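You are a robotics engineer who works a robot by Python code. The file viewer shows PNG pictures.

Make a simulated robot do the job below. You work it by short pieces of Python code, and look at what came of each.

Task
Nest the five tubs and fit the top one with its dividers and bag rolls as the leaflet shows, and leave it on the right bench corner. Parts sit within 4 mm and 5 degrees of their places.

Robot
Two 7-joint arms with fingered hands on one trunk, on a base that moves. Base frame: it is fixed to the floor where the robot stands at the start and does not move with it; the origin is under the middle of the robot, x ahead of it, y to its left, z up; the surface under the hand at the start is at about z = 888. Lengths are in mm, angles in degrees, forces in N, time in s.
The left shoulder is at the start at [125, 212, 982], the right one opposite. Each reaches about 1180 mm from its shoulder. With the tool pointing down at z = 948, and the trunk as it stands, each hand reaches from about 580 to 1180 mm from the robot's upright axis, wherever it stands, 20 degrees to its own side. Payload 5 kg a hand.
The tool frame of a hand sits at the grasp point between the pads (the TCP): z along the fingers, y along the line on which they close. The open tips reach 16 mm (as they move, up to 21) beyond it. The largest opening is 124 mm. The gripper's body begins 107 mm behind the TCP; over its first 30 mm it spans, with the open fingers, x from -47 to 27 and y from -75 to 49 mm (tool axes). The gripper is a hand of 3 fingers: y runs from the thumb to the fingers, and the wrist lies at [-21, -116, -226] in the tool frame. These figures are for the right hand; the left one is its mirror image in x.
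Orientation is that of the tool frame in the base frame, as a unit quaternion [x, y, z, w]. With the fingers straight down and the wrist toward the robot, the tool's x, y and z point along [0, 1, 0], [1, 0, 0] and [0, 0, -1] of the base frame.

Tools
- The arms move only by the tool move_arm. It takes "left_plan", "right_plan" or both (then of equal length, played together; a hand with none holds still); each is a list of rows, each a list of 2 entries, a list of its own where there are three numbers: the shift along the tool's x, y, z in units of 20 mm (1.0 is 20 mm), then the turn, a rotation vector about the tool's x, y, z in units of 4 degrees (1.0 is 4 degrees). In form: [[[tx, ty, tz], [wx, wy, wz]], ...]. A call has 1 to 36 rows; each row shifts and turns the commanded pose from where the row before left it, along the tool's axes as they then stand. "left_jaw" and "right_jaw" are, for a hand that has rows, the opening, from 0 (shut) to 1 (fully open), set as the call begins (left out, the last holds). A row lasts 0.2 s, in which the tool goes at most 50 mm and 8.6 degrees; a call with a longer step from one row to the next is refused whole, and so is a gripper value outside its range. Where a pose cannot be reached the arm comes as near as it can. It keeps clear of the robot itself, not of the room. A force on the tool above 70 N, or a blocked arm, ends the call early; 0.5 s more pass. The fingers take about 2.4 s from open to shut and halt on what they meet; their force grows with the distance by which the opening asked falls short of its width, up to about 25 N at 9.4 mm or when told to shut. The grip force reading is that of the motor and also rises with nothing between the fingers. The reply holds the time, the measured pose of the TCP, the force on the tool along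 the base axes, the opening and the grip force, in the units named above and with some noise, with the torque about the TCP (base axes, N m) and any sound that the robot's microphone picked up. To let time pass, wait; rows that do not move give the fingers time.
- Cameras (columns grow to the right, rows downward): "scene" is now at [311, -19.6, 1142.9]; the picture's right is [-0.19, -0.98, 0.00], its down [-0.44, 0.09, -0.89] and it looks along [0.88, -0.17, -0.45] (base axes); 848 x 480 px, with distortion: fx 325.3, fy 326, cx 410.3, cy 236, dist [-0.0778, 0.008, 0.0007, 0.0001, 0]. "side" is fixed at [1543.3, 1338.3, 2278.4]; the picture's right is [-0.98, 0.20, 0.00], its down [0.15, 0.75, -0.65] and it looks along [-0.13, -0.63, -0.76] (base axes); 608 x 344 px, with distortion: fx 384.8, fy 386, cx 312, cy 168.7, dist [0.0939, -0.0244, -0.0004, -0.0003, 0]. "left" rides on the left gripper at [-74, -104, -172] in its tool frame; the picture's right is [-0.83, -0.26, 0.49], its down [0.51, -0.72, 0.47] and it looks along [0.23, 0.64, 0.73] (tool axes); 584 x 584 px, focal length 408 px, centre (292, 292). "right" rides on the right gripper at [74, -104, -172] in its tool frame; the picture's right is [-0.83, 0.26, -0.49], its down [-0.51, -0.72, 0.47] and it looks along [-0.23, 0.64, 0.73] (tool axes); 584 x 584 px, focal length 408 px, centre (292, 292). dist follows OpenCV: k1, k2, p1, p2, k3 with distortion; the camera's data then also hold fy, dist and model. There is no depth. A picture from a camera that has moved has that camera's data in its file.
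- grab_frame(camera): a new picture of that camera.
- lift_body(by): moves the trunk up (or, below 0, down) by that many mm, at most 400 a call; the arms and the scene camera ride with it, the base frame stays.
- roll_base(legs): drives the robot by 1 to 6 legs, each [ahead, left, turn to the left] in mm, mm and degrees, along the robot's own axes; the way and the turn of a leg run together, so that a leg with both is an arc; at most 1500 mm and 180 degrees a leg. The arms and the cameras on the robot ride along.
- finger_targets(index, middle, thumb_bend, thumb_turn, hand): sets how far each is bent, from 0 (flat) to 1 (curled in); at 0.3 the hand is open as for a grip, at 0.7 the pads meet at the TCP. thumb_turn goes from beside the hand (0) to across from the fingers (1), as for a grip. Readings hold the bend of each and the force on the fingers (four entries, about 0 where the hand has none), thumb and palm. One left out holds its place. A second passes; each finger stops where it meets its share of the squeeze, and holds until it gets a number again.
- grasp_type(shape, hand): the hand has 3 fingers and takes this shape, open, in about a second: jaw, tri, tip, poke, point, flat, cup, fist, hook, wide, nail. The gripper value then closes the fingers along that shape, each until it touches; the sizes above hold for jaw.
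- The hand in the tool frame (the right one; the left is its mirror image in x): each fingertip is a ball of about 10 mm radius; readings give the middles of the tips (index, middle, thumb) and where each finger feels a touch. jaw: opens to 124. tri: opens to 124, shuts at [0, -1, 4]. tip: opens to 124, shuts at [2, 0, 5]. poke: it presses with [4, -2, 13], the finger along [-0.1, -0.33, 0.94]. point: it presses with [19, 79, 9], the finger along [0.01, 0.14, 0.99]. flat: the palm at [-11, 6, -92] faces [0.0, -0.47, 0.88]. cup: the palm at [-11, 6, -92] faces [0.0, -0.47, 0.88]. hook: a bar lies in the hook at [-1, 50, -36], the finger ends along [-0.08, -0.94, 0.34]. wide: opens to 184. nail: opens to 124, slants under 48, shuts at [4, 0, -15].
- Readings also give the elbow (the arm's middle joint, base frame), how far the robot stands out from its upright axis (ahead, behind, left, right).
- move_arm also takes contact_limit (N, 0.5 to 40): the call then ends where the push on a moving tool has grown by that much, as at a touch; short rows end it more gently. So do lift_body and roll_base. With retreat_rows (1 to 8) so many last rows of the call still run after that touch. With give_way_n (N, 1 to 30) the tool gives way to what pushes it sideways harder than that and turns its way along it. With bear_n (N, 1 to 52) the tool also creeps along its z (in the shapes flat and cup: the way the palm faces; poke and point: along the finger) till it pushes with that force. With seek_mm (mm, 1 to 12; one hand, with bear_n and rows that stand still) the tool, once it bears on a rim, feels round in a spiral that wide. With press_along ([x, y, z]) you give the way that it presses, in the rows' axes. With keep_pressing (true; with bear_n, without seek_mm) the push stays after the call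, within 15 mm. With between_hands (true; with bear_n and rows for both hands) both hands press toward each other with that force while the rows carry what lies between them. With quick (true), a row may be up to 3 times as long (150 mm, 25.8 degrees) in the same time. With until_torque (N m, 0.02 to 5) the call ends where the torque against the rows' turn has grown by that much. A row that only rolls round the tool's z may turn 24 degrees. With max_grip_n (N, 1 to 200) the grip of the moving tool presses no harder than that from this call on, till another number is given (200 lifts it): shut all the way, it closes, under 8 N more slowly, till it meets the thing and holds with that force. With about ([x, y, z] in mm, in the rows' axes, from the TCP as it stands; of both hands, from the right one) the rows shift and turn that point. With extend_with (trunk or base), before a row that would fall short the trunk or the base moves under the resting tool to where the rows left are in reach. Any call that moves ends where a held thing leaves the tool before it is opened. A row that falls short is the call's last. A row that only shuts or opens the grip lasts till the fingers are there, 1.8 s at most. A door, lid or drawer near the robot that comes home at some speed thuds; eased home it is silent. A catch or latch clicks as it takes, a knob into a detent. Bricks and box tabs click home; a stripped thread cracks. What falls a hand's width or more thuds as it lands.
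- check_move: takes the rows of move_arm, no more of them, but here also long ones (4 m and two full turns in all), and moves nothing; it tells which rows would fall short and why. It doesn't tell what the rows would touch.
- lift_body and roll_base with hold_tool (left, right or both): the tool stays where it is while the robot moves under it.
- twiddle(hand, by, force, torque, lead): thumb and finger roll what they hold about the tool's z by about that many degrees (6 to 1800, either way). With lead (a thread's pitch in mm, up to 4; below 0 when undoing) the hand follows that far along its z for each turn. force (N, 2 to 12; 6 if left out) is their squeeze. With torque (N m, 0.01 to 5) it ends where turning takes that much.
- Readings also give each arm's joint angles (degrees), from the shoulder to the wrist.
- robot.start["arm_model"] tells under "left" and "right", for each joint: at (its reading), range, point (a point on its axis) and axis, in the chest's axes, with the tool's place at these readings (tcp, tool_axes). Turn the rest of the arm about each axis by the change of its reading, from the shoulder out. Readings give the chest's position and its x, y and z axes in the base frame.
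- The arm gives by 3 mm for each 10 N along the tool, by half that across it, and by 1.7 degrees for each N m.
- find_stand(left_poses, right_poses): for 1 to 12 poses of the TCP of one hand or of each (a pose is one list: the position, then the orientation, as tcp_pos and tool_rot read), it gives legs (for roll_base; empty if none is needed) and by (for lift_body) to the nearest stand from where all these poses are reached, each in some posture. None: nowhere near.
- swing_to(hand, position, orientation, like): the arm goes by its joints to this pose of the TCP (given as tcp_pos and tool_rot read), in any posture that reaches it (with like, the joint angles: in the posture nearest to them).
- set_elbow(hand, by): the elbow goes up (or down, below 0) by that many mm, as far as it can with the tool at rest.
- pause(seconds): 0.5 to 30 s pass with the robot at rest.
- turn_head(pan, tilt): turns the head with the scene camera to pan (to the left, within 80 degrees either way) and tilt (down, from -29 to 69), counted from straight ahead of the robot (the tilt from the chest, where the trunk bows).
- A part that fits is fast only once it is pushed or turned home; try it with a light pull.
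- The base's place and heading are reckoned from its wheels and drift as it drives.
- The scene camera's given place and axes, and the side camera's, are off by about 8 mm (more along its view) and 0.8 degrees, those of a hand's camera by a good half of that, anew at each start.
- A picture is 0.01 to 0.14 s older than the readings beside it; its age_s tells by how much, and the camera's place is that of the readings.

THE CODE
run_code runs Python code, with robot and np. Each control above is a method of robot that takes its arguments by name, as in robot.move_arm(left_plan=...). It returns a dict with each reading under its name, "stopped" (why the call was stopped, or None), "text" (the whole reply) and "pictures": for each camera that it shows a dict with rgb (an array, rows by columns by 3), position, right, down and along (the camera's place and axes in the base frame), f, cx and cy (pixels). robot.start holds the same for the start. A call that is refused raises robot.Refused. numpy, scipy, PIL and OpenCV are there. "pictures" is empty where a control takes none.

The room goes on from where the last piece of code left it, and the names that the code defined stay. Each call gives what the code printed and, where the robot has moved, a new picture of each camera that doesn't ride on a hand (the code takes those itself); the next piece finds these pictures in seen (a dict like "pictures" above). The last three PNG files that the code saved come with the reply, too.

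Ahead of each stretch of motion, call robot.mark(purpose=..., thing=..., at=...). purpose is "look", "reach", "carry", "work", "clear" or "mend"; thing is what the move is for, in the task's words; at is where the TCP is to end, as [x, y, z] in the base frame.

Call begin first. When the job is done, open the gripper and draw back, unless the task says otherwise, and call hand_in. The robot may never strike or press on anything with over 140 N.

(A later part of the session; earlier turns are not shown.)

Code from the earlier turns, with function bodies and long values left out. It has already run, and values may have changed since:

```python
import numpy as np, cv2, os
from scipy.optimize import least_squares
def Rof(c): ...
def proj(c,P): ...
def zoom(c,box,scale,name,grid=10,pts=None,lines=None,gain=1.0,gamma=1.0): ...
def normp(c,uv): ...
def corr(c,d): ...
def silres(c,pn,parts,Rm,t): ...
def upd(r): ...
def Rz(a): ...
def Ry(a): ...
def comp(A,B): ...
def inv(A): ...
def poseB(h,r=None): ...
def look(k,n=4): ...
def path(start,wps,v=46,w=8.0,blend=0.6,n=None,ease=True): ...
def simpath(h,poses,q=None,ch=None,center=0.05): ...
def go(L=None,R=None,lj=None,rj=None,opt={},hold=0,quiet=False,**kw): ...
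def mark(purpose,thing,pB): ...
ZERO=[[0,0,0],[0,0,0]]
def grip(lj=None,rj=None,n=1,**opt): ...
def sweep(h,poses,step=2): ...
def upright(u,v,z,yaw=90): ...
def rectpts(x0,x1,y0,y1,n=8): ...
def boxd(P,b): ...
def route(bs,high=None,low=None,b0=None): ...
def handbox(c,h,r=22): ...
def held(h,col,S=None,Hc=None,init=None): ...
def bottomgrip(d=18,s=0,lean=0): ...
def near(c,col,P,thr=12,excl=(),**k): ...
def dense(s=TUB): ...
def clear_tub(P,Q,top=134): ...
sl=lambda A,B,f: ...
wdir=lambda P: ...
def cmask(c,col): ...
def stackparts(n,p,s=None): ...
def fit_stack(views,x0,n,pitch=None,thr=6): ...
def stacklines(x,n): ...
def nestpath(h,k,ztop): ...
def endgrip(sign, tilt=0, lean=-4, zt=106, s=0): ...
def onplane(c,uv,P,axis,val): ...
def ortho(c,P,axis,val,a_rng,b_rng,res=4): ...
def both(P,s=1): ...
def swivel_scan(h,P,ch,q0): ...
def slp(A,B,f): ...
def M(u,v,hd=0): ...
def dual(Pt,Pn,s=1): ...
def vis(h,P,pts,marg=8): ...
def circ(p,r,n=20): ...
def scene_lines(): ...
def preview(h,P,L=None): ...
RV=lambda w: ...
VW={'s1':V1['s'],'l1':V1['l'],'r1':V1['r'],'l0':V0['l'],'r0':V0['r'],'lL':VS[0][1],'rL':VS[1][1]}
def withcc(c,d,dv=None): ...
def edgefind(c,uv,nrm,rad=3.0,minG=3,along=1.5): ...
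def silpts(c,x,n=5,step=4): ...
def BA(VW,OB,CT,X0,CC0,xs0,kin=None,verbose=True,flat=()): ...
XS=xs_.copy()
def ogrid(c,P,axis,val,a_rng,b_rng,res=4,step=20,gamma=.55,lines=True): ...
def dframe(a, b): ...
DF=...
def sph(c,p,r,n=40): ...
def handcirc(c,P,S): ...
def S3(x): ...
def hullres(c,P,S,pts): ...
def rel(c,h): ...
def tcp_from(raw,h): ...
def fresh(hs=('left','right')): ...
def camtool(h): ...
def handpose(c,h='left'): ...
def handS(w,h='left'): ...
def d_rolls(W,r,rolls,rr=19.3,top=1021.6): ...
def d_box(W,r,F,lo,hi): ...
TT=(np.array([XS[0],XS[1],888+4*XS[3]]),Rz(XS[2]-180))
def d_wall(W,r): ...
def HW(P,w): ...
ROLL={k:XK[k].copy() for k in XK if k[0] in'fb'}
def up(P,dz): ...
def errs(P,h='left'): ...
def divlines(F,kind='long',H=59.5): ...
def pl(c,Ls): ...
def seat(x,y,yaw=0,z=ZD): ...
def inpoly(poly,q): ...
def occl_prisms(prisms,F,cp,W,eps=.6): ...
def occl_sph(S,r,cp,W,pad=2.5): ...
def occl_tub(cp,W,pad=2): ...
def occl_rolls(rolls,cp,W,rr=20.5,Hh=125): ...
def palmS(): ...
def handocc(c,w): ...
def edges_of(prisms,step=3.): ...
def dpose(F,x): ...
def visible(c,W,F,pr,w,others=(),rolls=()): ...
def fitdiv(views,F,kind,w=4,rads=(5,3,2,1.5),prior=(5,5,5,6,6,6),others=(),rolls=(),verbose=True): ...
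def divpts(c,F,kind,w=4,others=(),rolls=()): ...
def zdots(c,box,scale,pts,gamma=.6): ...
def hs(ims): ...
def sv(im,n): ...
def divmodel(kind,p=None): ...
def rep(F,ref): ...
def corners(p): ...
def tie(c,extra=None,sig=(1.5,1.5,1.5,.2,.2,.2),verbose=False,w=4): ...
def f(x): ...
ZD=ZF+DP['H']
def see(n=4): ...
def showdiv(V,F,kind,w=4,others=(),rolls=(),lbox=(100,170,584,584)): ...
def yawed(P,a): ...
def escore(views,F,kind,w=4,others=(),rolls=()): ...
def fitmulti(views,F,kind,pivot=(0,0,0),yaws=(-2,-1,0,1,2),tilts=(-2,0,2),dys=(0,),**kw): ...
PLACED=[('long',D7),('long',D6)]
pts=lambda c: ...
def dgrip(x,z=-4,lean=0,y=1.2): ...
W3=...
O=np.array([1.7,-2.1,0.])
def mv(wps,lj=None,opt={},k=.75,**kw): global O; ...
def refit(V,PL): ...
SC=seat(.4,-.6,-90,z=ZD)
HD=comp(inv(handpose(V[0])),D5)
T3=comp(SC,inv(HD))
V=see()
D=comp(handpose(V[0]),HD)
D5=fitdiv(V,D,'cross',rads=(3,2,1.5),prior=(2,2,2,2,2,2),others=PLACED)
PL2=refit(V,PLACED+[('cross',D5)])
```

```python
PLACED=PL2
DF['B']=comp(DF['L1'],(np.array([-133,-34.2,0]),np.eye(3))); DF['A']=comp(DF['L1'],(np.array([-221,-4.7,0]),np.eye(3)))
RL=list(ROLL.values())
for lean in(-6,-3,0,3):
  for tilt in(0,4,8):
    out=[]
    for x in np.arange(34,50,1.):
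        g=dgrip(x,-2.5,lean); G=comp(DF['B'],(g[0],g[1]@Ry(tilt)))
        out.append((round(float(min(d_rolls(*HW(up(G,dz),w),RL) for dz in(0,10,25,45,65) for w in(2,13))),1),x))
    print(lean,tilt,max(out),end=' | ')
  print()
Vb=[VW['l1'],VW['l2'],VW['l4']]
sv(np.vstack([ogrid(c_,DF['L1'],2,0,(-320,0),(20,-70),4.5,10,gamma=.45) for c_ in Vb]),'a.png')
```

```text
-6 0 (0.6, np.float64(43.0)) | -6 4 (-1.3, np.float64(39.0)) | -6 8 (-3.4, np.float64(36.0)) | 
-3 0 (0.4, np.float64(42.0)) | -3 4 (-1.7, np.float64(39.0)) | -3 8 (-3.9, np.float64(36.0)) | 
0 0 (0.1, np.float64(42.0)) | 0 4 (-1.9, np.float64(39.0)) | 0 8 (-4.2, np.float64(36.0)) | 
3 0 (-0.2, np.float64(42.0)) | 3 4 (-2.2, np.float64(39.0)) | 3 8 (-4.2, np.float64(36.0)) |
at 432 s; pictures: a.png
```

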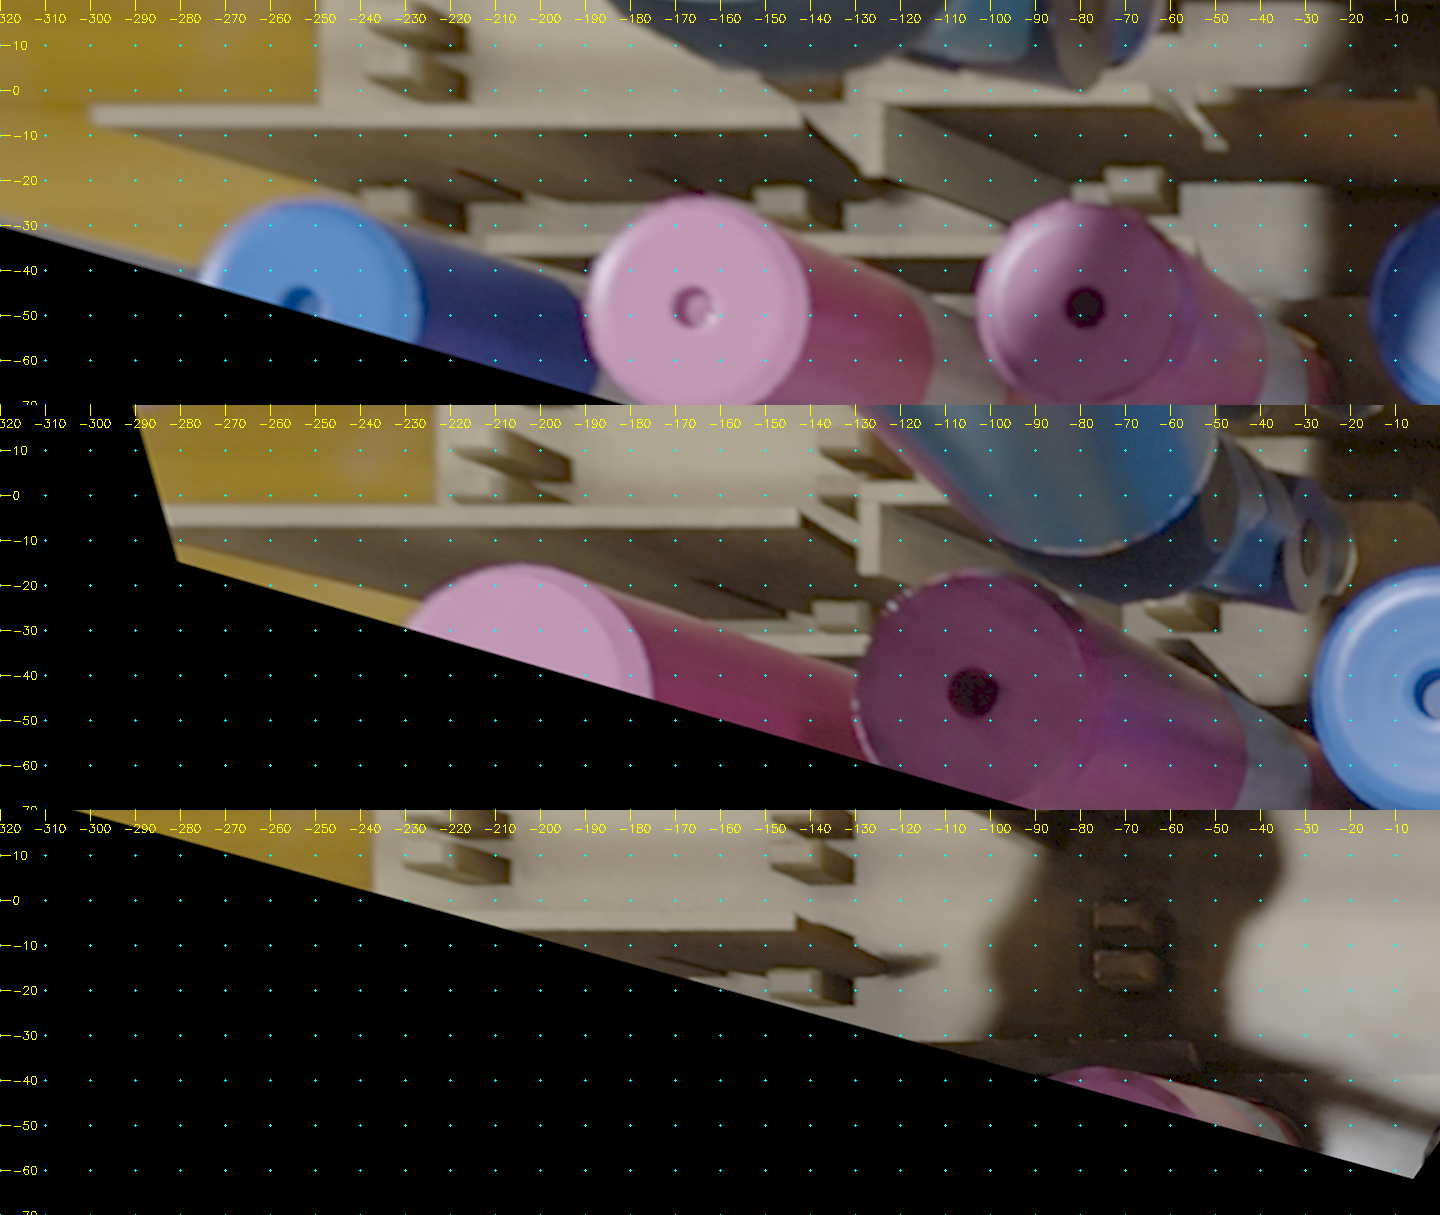

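```python
for lean in(-3,0):
  for tilt in(-2,-4,-6,-8,-10):
    out=[]
    for x in np.arange(38,54,.5):
        g=dgrip(x,-2.5,lean); G=comp(DF['B'],(g[0],g[1]@Ry(tilt)))
        out.append((round(float(min(d_rolls(*HW(up(G,dz),w),RL) for dz in(0,10,25,45,65) for w in(2,13))),1),float(x)))
    print(lean,tilt,max(out),end=' | ')
  print()
g=dgrip(45,-2.5,0); G=comp(DF['B'],(g[0],g[1]@Ry(-5))); W,rr=HW(G,13)
print([(round(float(S[2])),round(float(d_rolls(W[i:i+1],rr[i:i+1],RL)),1)) for i,S in enumerate(handS(13)[:24])])
print(((W[[24,42]]-DF['B'][0])@DF['B'][1]).round(1), d_box(W,rr,DF['A'],(-79,-2,-60),(79,2,0)))
```

```text
-3 -2 (1.3, 43.5) | -3 -4 (2.1, 45.5) | -3 -6 (2.2, 47.0) | -3 -8 (1.9, 48.0) | -3 -10 (1.5, 49.0) | 
0 -2 (1.0, 43.5) | 0 -4 (1.8, 45.0) | 0 -6 (2.2, 47.0) | 0 -8 (1.8, 48.0) | 0 -10 (1.0, 49.5) | 
[(4, 7.6), (0, 6.1), (-5, 4.7), (-9, 3.6), (-14, 2.6), (-18, 1.8), (-18, 1.8), (-27, 1.6), (-36, 1.6), (-44, 1.9), (-53, 2.4), (-62, 3.1), (-62, 3.1), (-67, 3.1), (-71, 3.7), (-76, 3.8), (-80, 5.0), (-85, 7.0), (-85, 7.0), (-89, 9.2), (-92, 11.7), (-96, 14.3), (-99, 17.0), (-103, 19.8)]
[[53.9 17.7 -6.7]
 [30.  17.7 -8.8]] 27.841969512370493
at 432 s; pictures: none, as the robot has not moved
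```

```python
g=dgrip(47,-2.8,-1); gB=(g[0],g[1]@Ry(-6)); GB=comp(DF['B'],gB)
fresh(); Gh=poseB('left')
mark('clear','cross divider',Gh[0]+[0,0,110])
r=upd(robot.move_arm(left_plan=[ZERO],left_jaw=.105)); print(r['left_grip_width'],r['left_finger forces'])
mark('reach','cross divider',GB[0])
r=mv([(*up(Gh,25),.5),(Gh[0]+[0,0,118],Gh[1]),(np.array([815,1020,1135.]),sl(Gh[1],GB[1],.55)),up(GB,140),(*up(GB,86),.6)])
V=see(); l=V[0]; VW['l5']=l
PLACED=refit(V[1:],PLACED)
KL=[circ(p,19.3,40) for p in ROLL.values()]
FB=fitdiv([l],DF['B'],'cross',w=13,rads=(3,2,1.5),prior=(2,2,.3,.5,.2,1),rolls=RL); print(rep(FB,DF['B']))
sv(zdots(l,(60,250,584,584),2.8,np.r_[divpts(l,DF['B'],'cross',13,rolls=RL),divpts(l,DF['A'],'cross',13,rolls=RL),proj(l,np.concatenate(KL))]),'a.png')
```

```text
12.7 [0.0, 0.0, 0.0, 0.0, 0.0, 0.0]
stop: None | t 437.5 | err [-2.9, -1.1, -2.1] [-0.1, 0.05, -0.18] | F [1.7, -0.3, -1.0] w 13.1 ff [0.1, 0.0, 0.1, 0.1, 0.0, 0.0] {}
long ([1.3, 23.8, -0.5], [0.6, -0.2, -0.3])
long ([1.1, -24.4, 0.6], [0.1, 0.0, -0.2])
cross ([0.9, 1.3, 0.6], [-0.3, -0.2, 0.1])
fit [0.0, 0.47, 0.0, 0.0, 0.0, -0.09] [('left', 10, 0.38)]
([0.0, 0.5, 0.0], [0.0, 0.0, -0.1])
at 437 s; pictures: scene, side, a.png
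```

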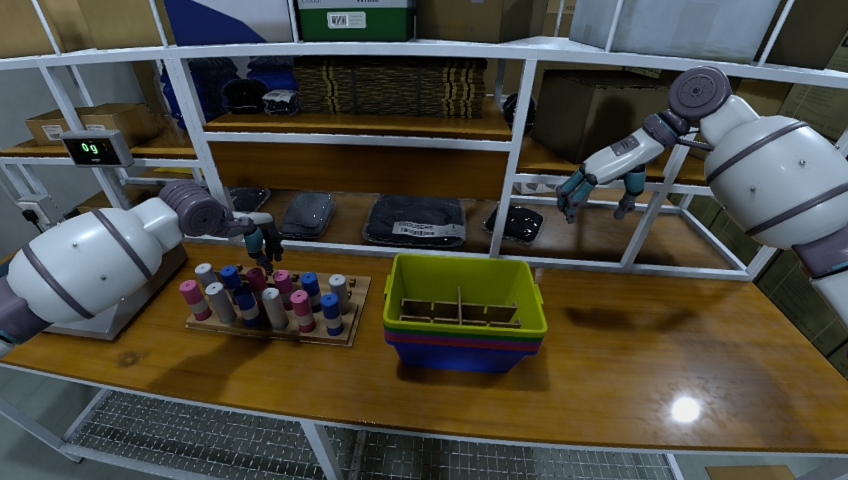

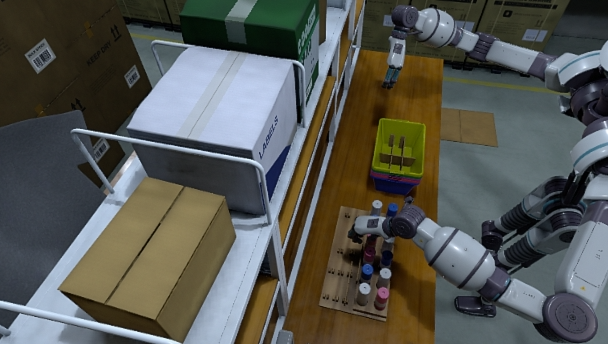

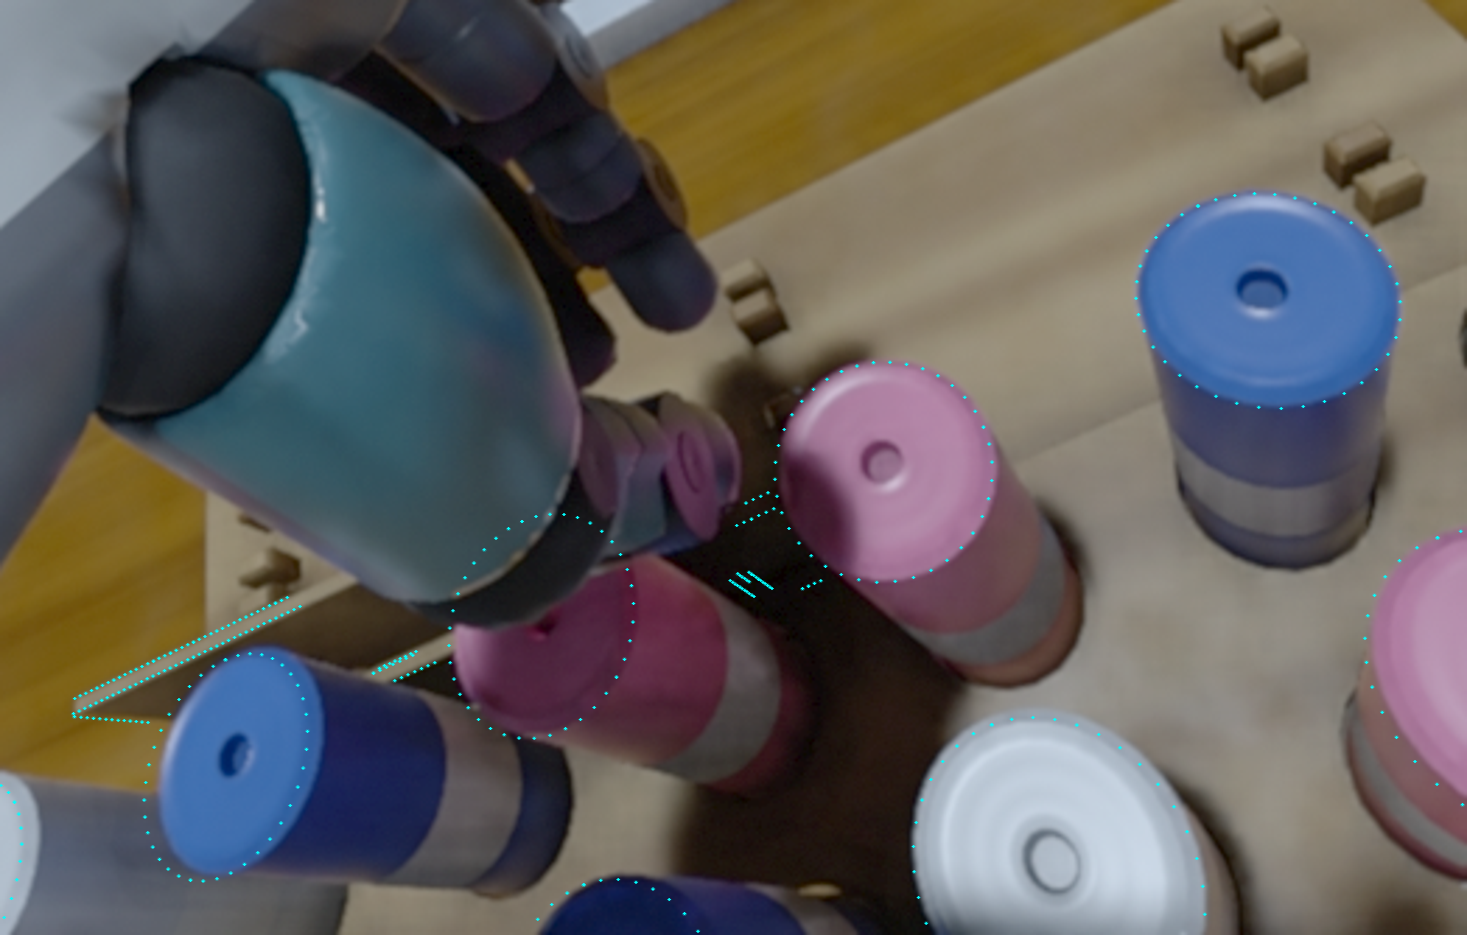

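```python
GB=comp(comp(DF['B'],(np.array([0,.3,0]),np.eye(3))),gB)
r=mv([up(GB,72),up(GB,24)],v=9,blend=0,k=.7,opt=dict(contact_limit=2.5))
l=look('left',4); P=handpose(l); print(d_rolls(*HW(P,13),RL),d_rolls(*HW((P[0]-[0,0,24],P[1]),13),RL),O)
sv(zdots(l,(60,250,584,584),2.8,np.r_[divpts(l,DF['B'],'cross',13,rolls=RL),proj(l,np.concatenate(KL))],gamma=.5),'a.png')
```

```text
stop: None | t 440.3 | err [-0.2, 2.3, -1.0] [0.15, 0.13, 0.44] | F [0.4, 0.0, -0.5] w 13.1 ff [0.0, 0.0, 0.0, 0.1, 0.0, 0.0] {}
1.1805806768083844 1.1805806768083844 [-1.1  2.1 -1.6]
at 440 s; pictures: scene, side, a.png
```

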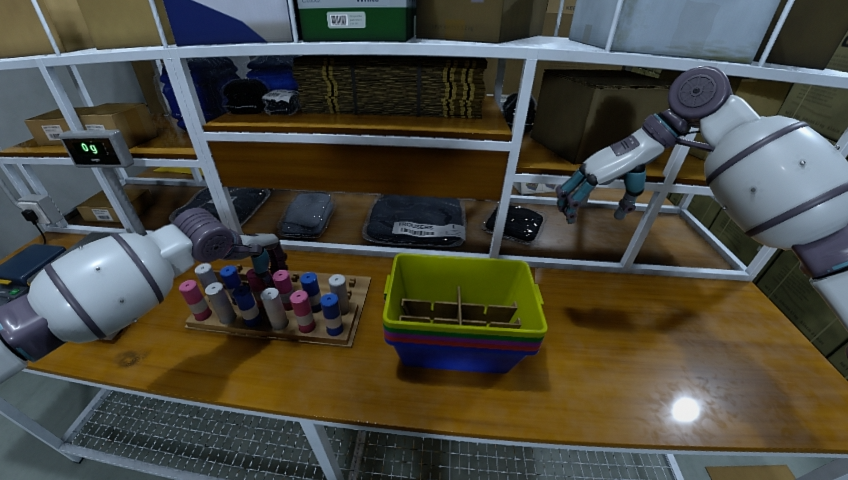

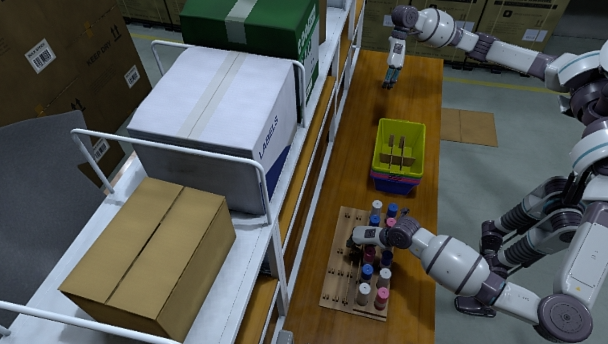

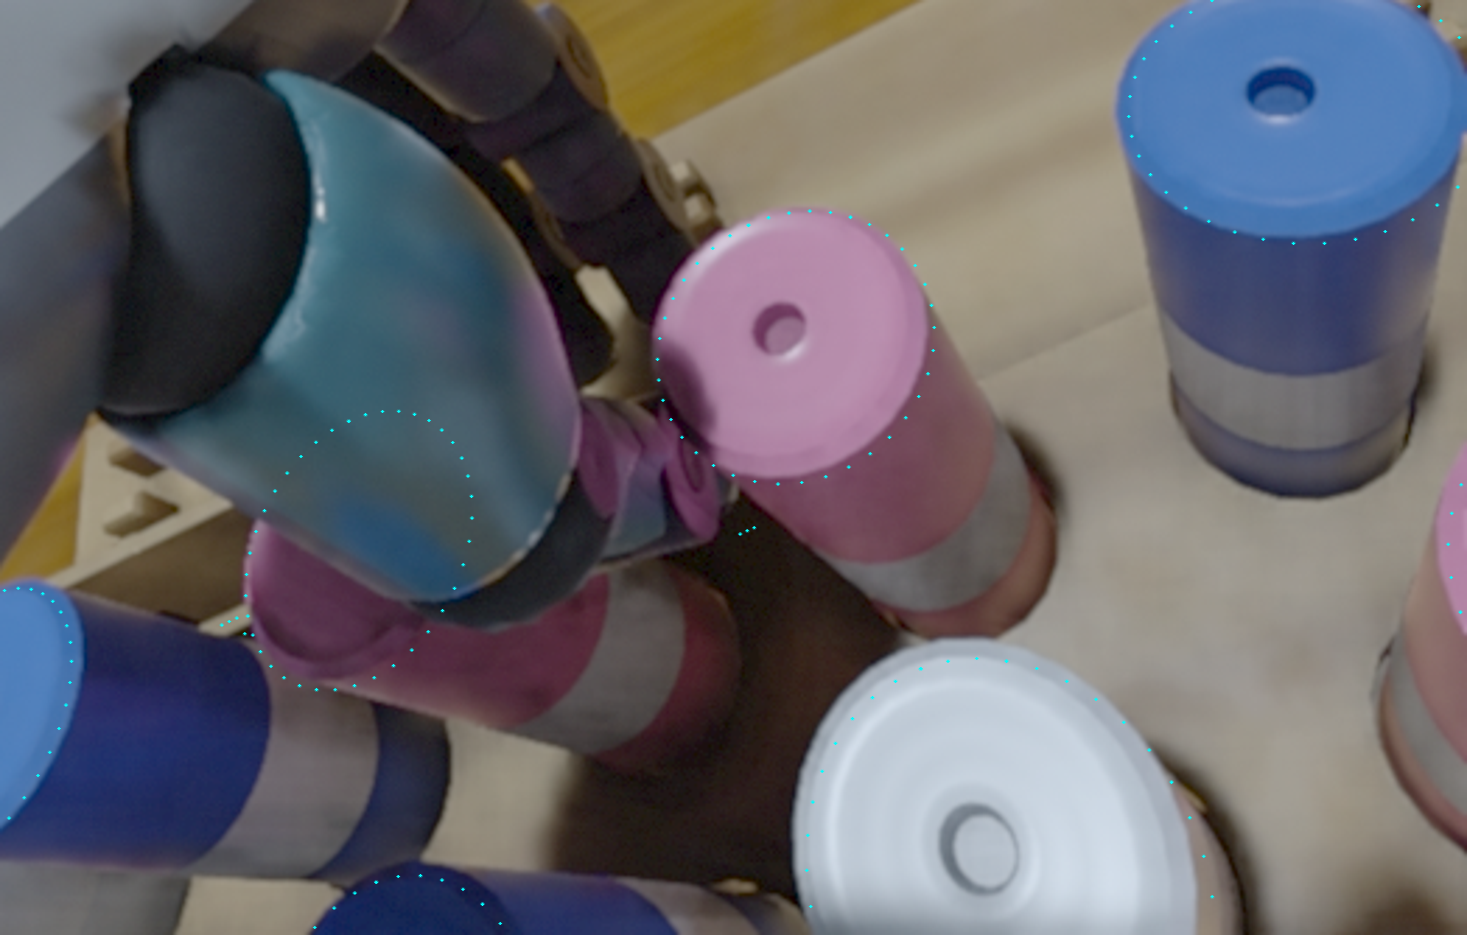

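```python
r=mv([GB],v=6,blend=0,k=.6,opt=dict(contact_limit=2.5))
if not r['stopped']:
    r=grip(lj=0,n=1,max_grip_n=12); print(errs(GB))
l=look('left',4); rr_=look('right',4)
sv(zdots(l,(0,200,584,584),2.4,np.r_[divpts(l,DF['B'],'cross',4,rolls=RL),proj(l,np.concatenate(KL))],gamma=.5),'a.png')
zoom(rr_,(270,0,440,160),6,'b.png',grid=20,gamma=.55)
```

```text
stop: None | t 441.7 | err [-0.8, 0.6, -0.9] [0.08, 0.1, -0.24] | F [-0.4, 0.0, -0.1] w 13.1 ff [0.1, 0.1, 0.1, 0.1, 0.0, 0.0] {}
stopped: None | clock 443.1 | base [470.2, 695.5, -23.8] | out [763.0, 260.0, 719.0, 650.0] | trunk [-555.0, 8.0]
left tcpB [ 822.8 1261.8  954.6] F [1.2, 0.3, 0.3] M [0.0, 0.02, 0.04] w 1.7 gf 12.0 ff [7.2, 3.6, 0.0, 0.0, 10.3, 0.1] q [47.1, 63.6, -46.8, 99.3, 53.6, -52.5, 34.6]
left_mean force: [0.13, 0.04, 0.19]
left_touch: [[-8.9, 1.0, 5.1], [15.9, 2.5, 4.6], [0.1, -3.7, 2.9]]
right_mean force: [-0.03, 0.09, 0.12]
left joints allow a turn about the tool's z of: [190.0, -150.0]
left tips [[-9.2, 9.6, 4.9], [16.4, 9.2, 5.0], [-0.2, -10.7, 3.1]] bend [0.7, 0.7, 0.69, 1.0]
([-0.7, 0.7, -0.8], [0.11, 0.05, -0.25])
at 443 s; pictures: scene, side, a.png, b.png
```

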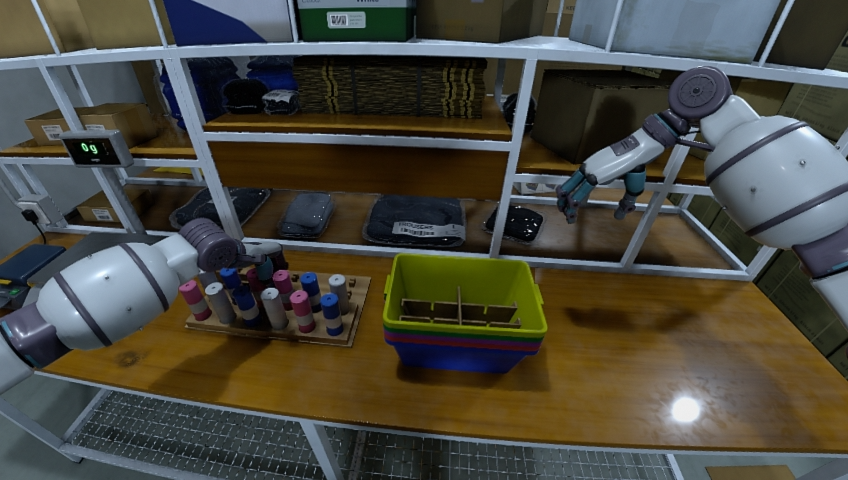

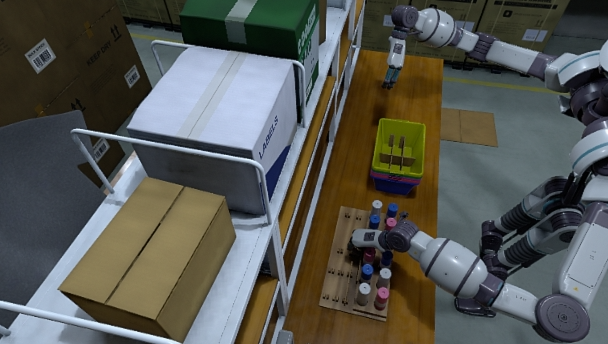

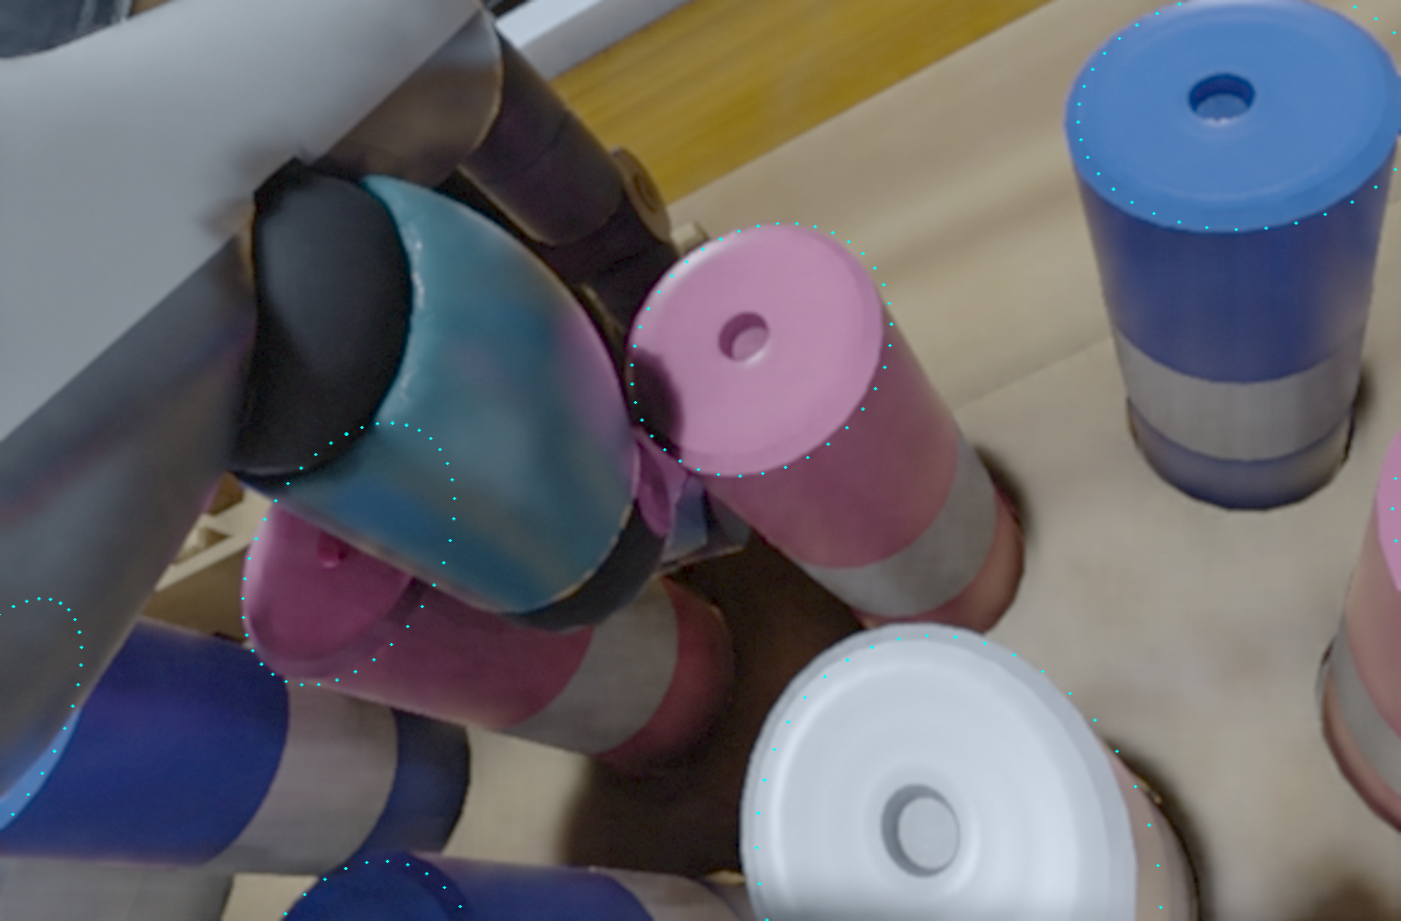

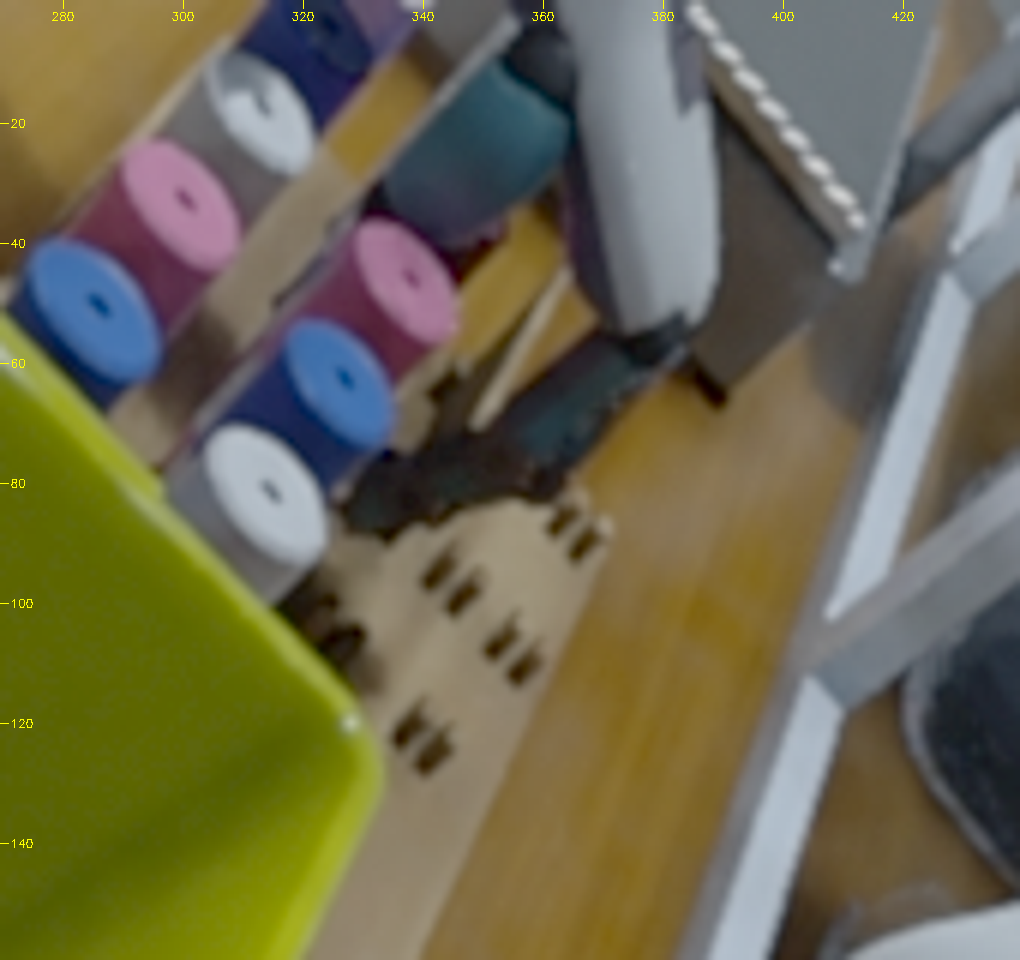

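```python
fresh(); Gh=poseB('left'); HD=comp(inv(Gh),DF['B'])
SB=seat(61,-.3,-90,z=ZD); T4=comp(SB,inv(HD)); print(T4[0],d_wall(*HW(up(T4,18),14)))
W4=[(Gh[0]+[2,0,20],Gh[1],.25),(Gh[0]+[4,0,80],Gh[1],.45),(Gh[0]+[6,0,150],Gh[1]),(np.array([790,1100,1170.]),sl(Gh[1],T4[1],.35)),(np.array([T4[0][0]+3,T4[0][1]+30,1170]),sl(Gh[1],T4[1],.97)),(np.array([T4[0][0],T4[0][1],1140]),T4[1]),(*up(T4,72),.7)]
o=simpath('left',path(Gh,W4)+[T4]); print(max(x[1] for x in o),o[-1][0].round())
mark('carry','cross divider',T4[0])
r=mv(W4,k=.3)
V=see(); D=comp(handpose(V[0]),HD)
D5=fitmulti(V,D,'cross',pivot=(47,0,-10),yaws=(-5,-3.5,-2,-.5,1,2.5,4,5.5),tilts=(-6,-4,-2,0,2),dys=(-1.5,0,1.5),prior=(2,3,2,4,2,4),others=PLACED); print(rep(D5,SB))
showdiv(V,D5,'cross',others=PLACED,lbox=(50,150,584,584))
```

```text
[ 704.4  736.1 1001.9] 17.486287925333297
0.00041969804972002365 [ 69.  26. -69.  99.  85. -67. -25.]
stop: None | t 447.9 | err [-4.0, -1.3, 1.0] [0.05, 0.11, -0.04] | F [0.0, -1.0, -0.6] w 1.2 ff [6.7, 3.7, 0.0, 0.0, 10.2, 0.0] {}
scores [np.float64(0.4), np.float64(0.39), np.float64(0.38), np.float64(0.34), np.float64(0.32)] ([-2.0, 2.0, -1.0], [-1.3, -0.5, -1.3])
([2.1, 3.2, 72.0], [-1.4, -0.6, -1.3])
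at 448 s; pictures: scene, side, a.png, b.png
```

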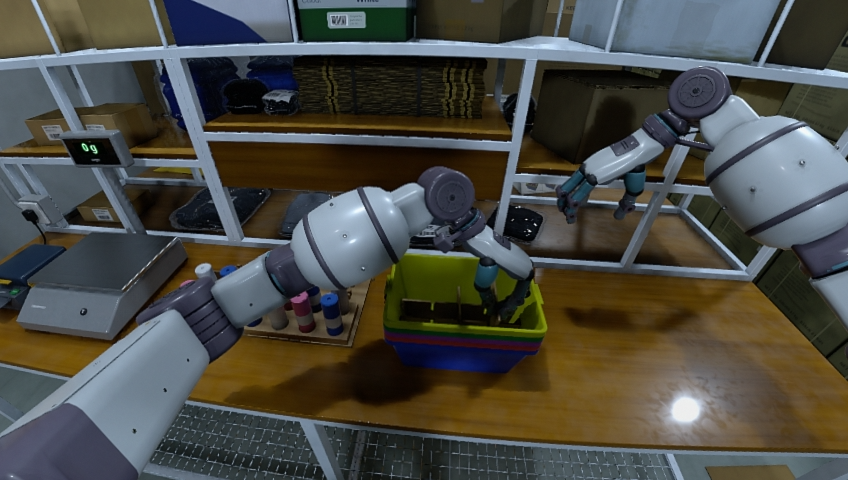

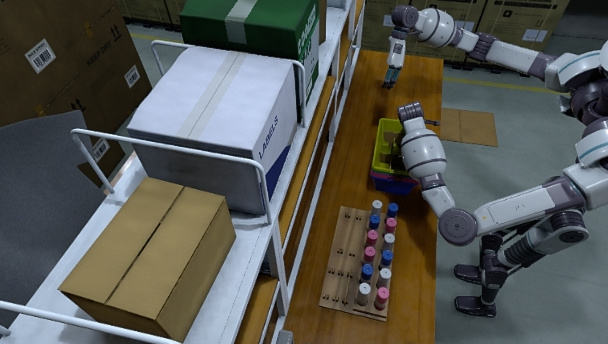

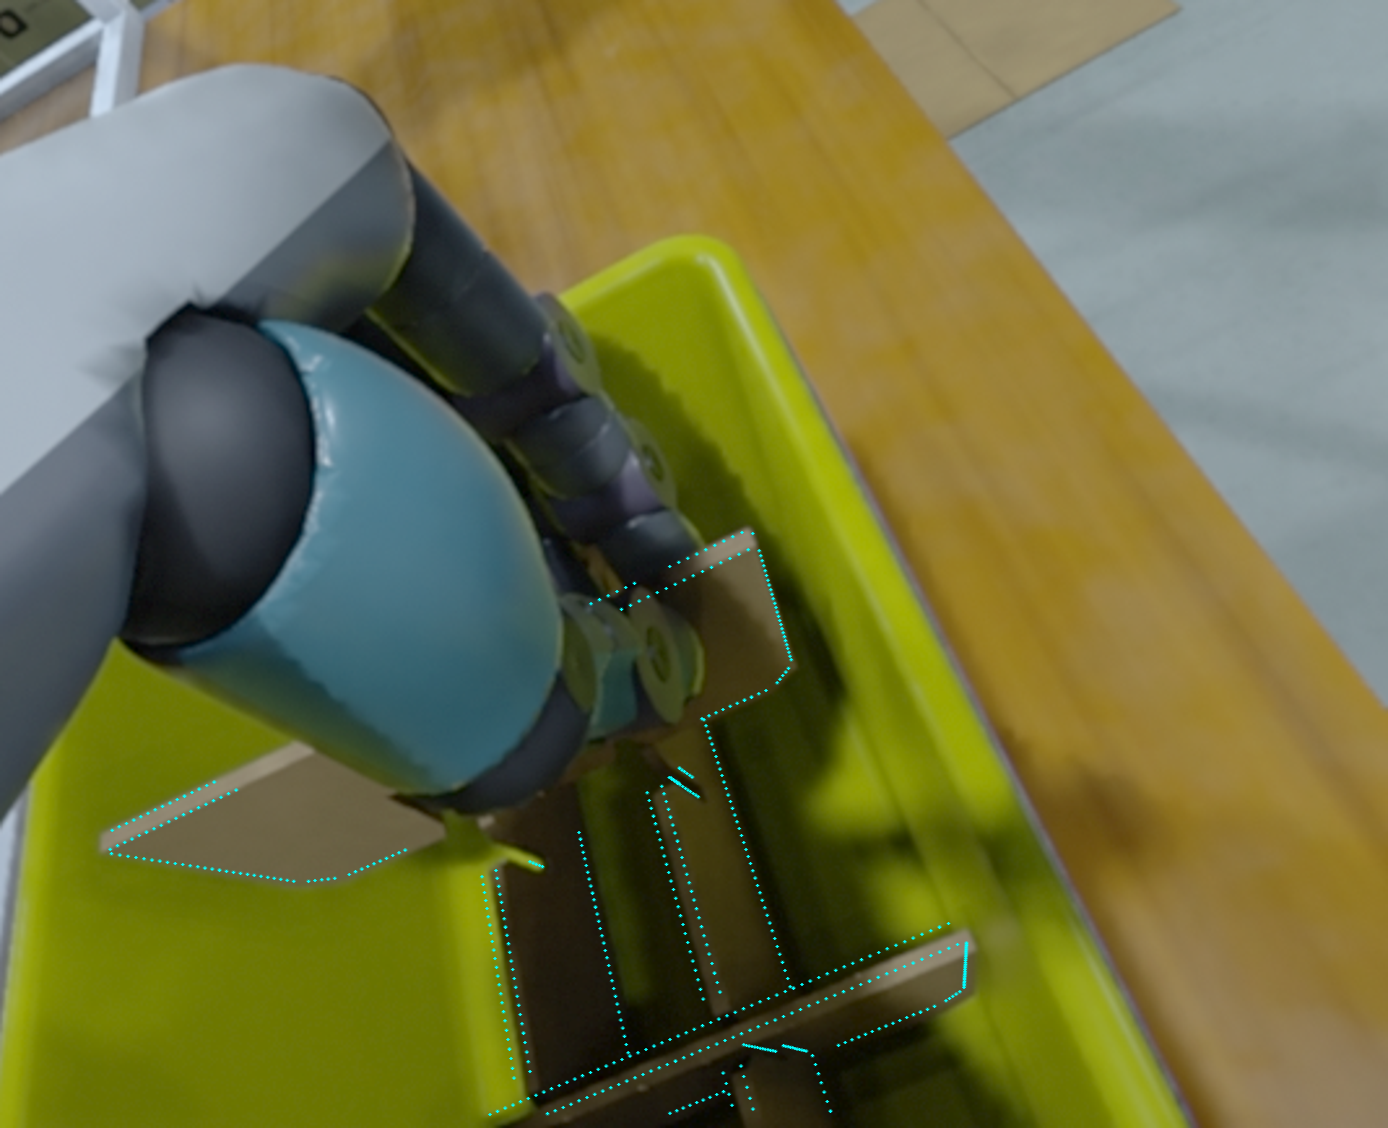

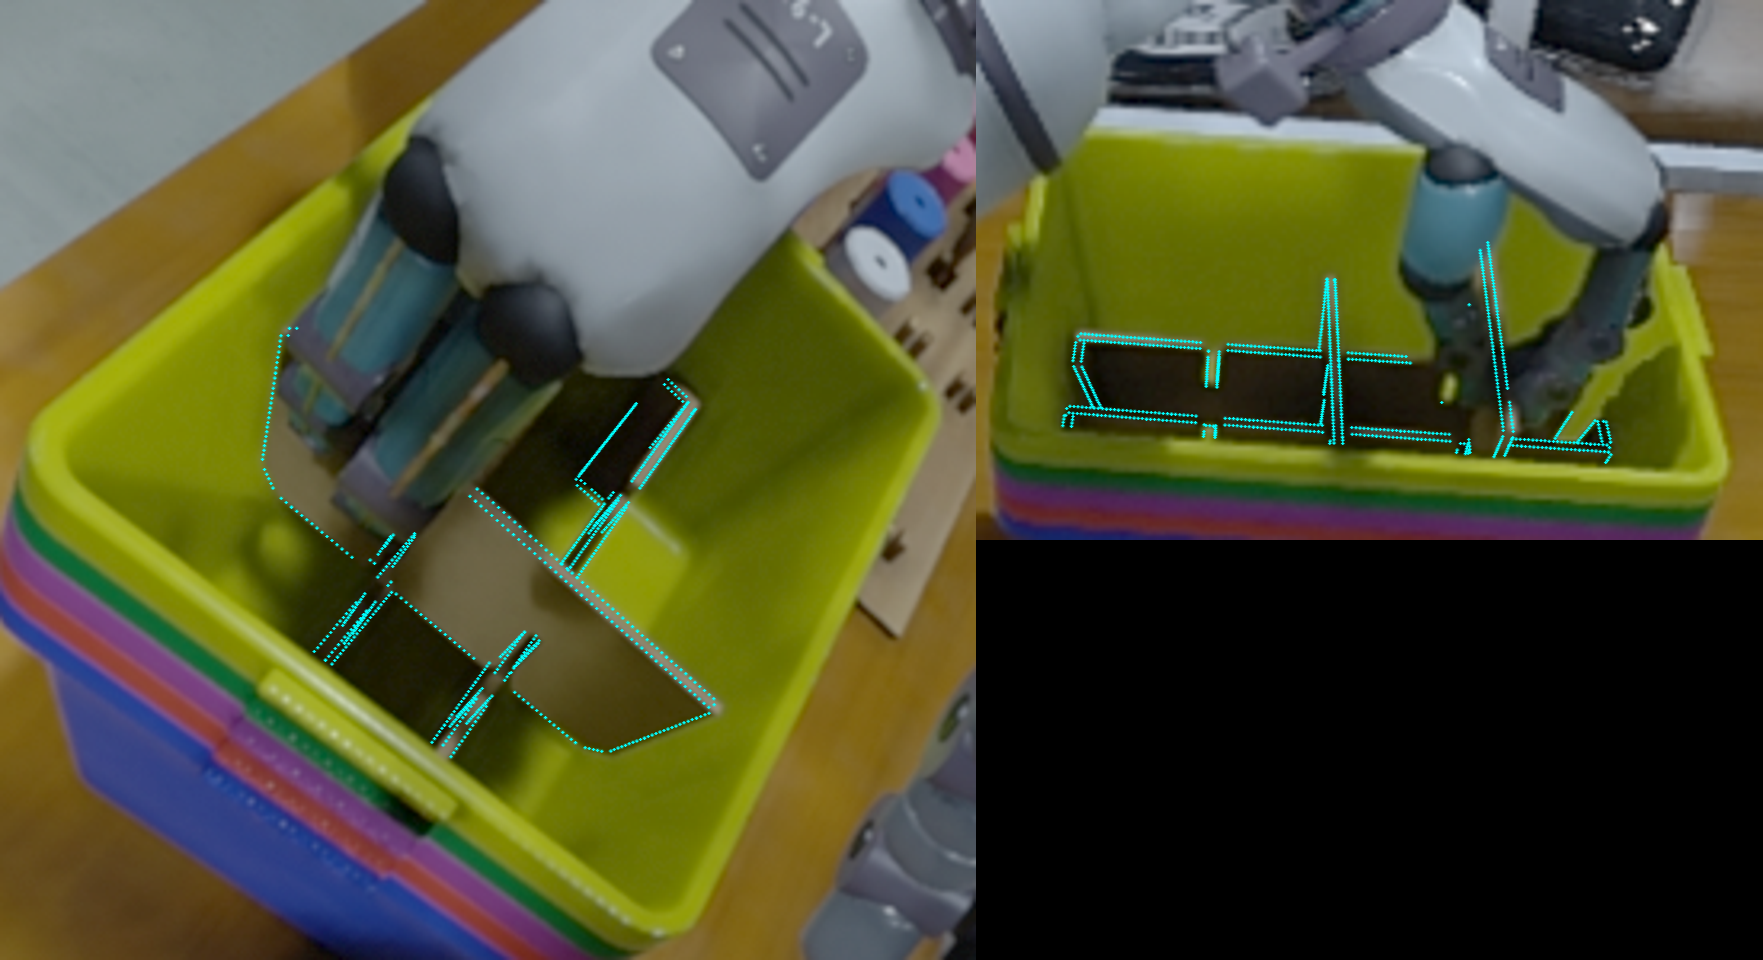

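```python
def tieL(c,PL,held=(),w=4,rolls=(),rads=(7,5,3,2),sig=(2,2,2,.3,.3,.3),verbose=True,sil=True):
    x=np.zeros(6); sig=np.array(sig)
    for rad in rads:
        cc_=corr(c,x); Ws=[];Ts=[]
        for i,(kind,F) in enumerate(PL):
            pr=divmodel(kind); Pm,Tm=edges_of(pr); W=Pm@F[1].T+F[0]; k=visible(cc_,W,F,pr,w,list(PL[:i])+list(PL[i+1:])+list(held),rolls); Ws.append(W[k]); Ts.append(Tm[k]@F[1].T)
        W=np.concatenate(Ws); T=np.concatenate(Ts); uv=proj(cc_,W); t=proj(cc_,W+T)-uv; t/=np.linalg.norm(t,axis=1)[:,None]; nr=np.c_[t[:,1],-t[:,0]]
        e,ok,g=edgefind(c,uv,nr,rad,minG=3); W,e,nr,wt=W[ok],e[ok],nr[ok],np.minimum(1,g[ok]/12)
        pn=None
        if sil:
            try:
                uv2,nr2=silpts(cc_,XS); e2,ok2,g2=edgefind(c,uv2,nr2,rad); pn=normp(c,e2[ok2]) if ok2.sum()>5 else None
            except Exception: pn=None
        def f(x):
            cc_=corr(c,x); R=[((proj(cc_,W)-e)*nr).sum(1)*wt,x/sig*3]
            if pn is not None: R.append(silres(cc_,pn,stackparts(5,XS[3]),Rz(XS[2]),np.r_[XS[:2],888])*.5)
            return np.concatenate(R)
        x=least_squares(f,x,loss='cauchy',f_scale=max(.7,rad/3)).x
    c2=corr(c,x); q=TT[0]+[0,0,60]; sh=((q-c['position'])@Rof(c))@Rof(c2).T+c2['position']-q
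    if verbose: print('tieL',x.round(2).tolist(),len(W),np.median(np.abs(f(x)[:len(W)])).round(2),'shift at tub',sh.round(1).tolist())
    return c2
PLACED=[('long',seat(1.1,23.6,-.2,z=ZD)),('long',seat(1.1,-24.1,-.15,z=ZD)),('cross',seat(.9,-.7,-90,z=ZD))]
lt=tieL(V[0],PLACED,[('cross',D5)])
V2=(lt,V[1],V[2]); D6=fitmulti(V2,D5,'cross',pivot=(0,0,-30),yaws=(-1,0,1),tilts=(-1,0,1),dys=(-2,0,2),prior=(3,3,3,3,2,3),others=PLACED); print(rep(D6,SB))
showdiv(V2,D6,'cross',others=PLACED,lbox=(50,150,584,584))
```

```text
tieL [-0.25, -1.76, -0.14, 0.05, -0.01, 0.7] 184 0.21 shift at tub [1.0, -1.9, 2.0]
scores [np.float64(0.43), np.float64(0.39), np.float64(0.39), np.float64(0.39), np.float64(0.37)] ([-0.2, 3.5, -0.5], [-3.3, 0.1, -0.7])
([2.0, 6.7, 71.4], [-4.7, -0.5, -2.1])
at 448 s; pictures: a.png, b.png
```

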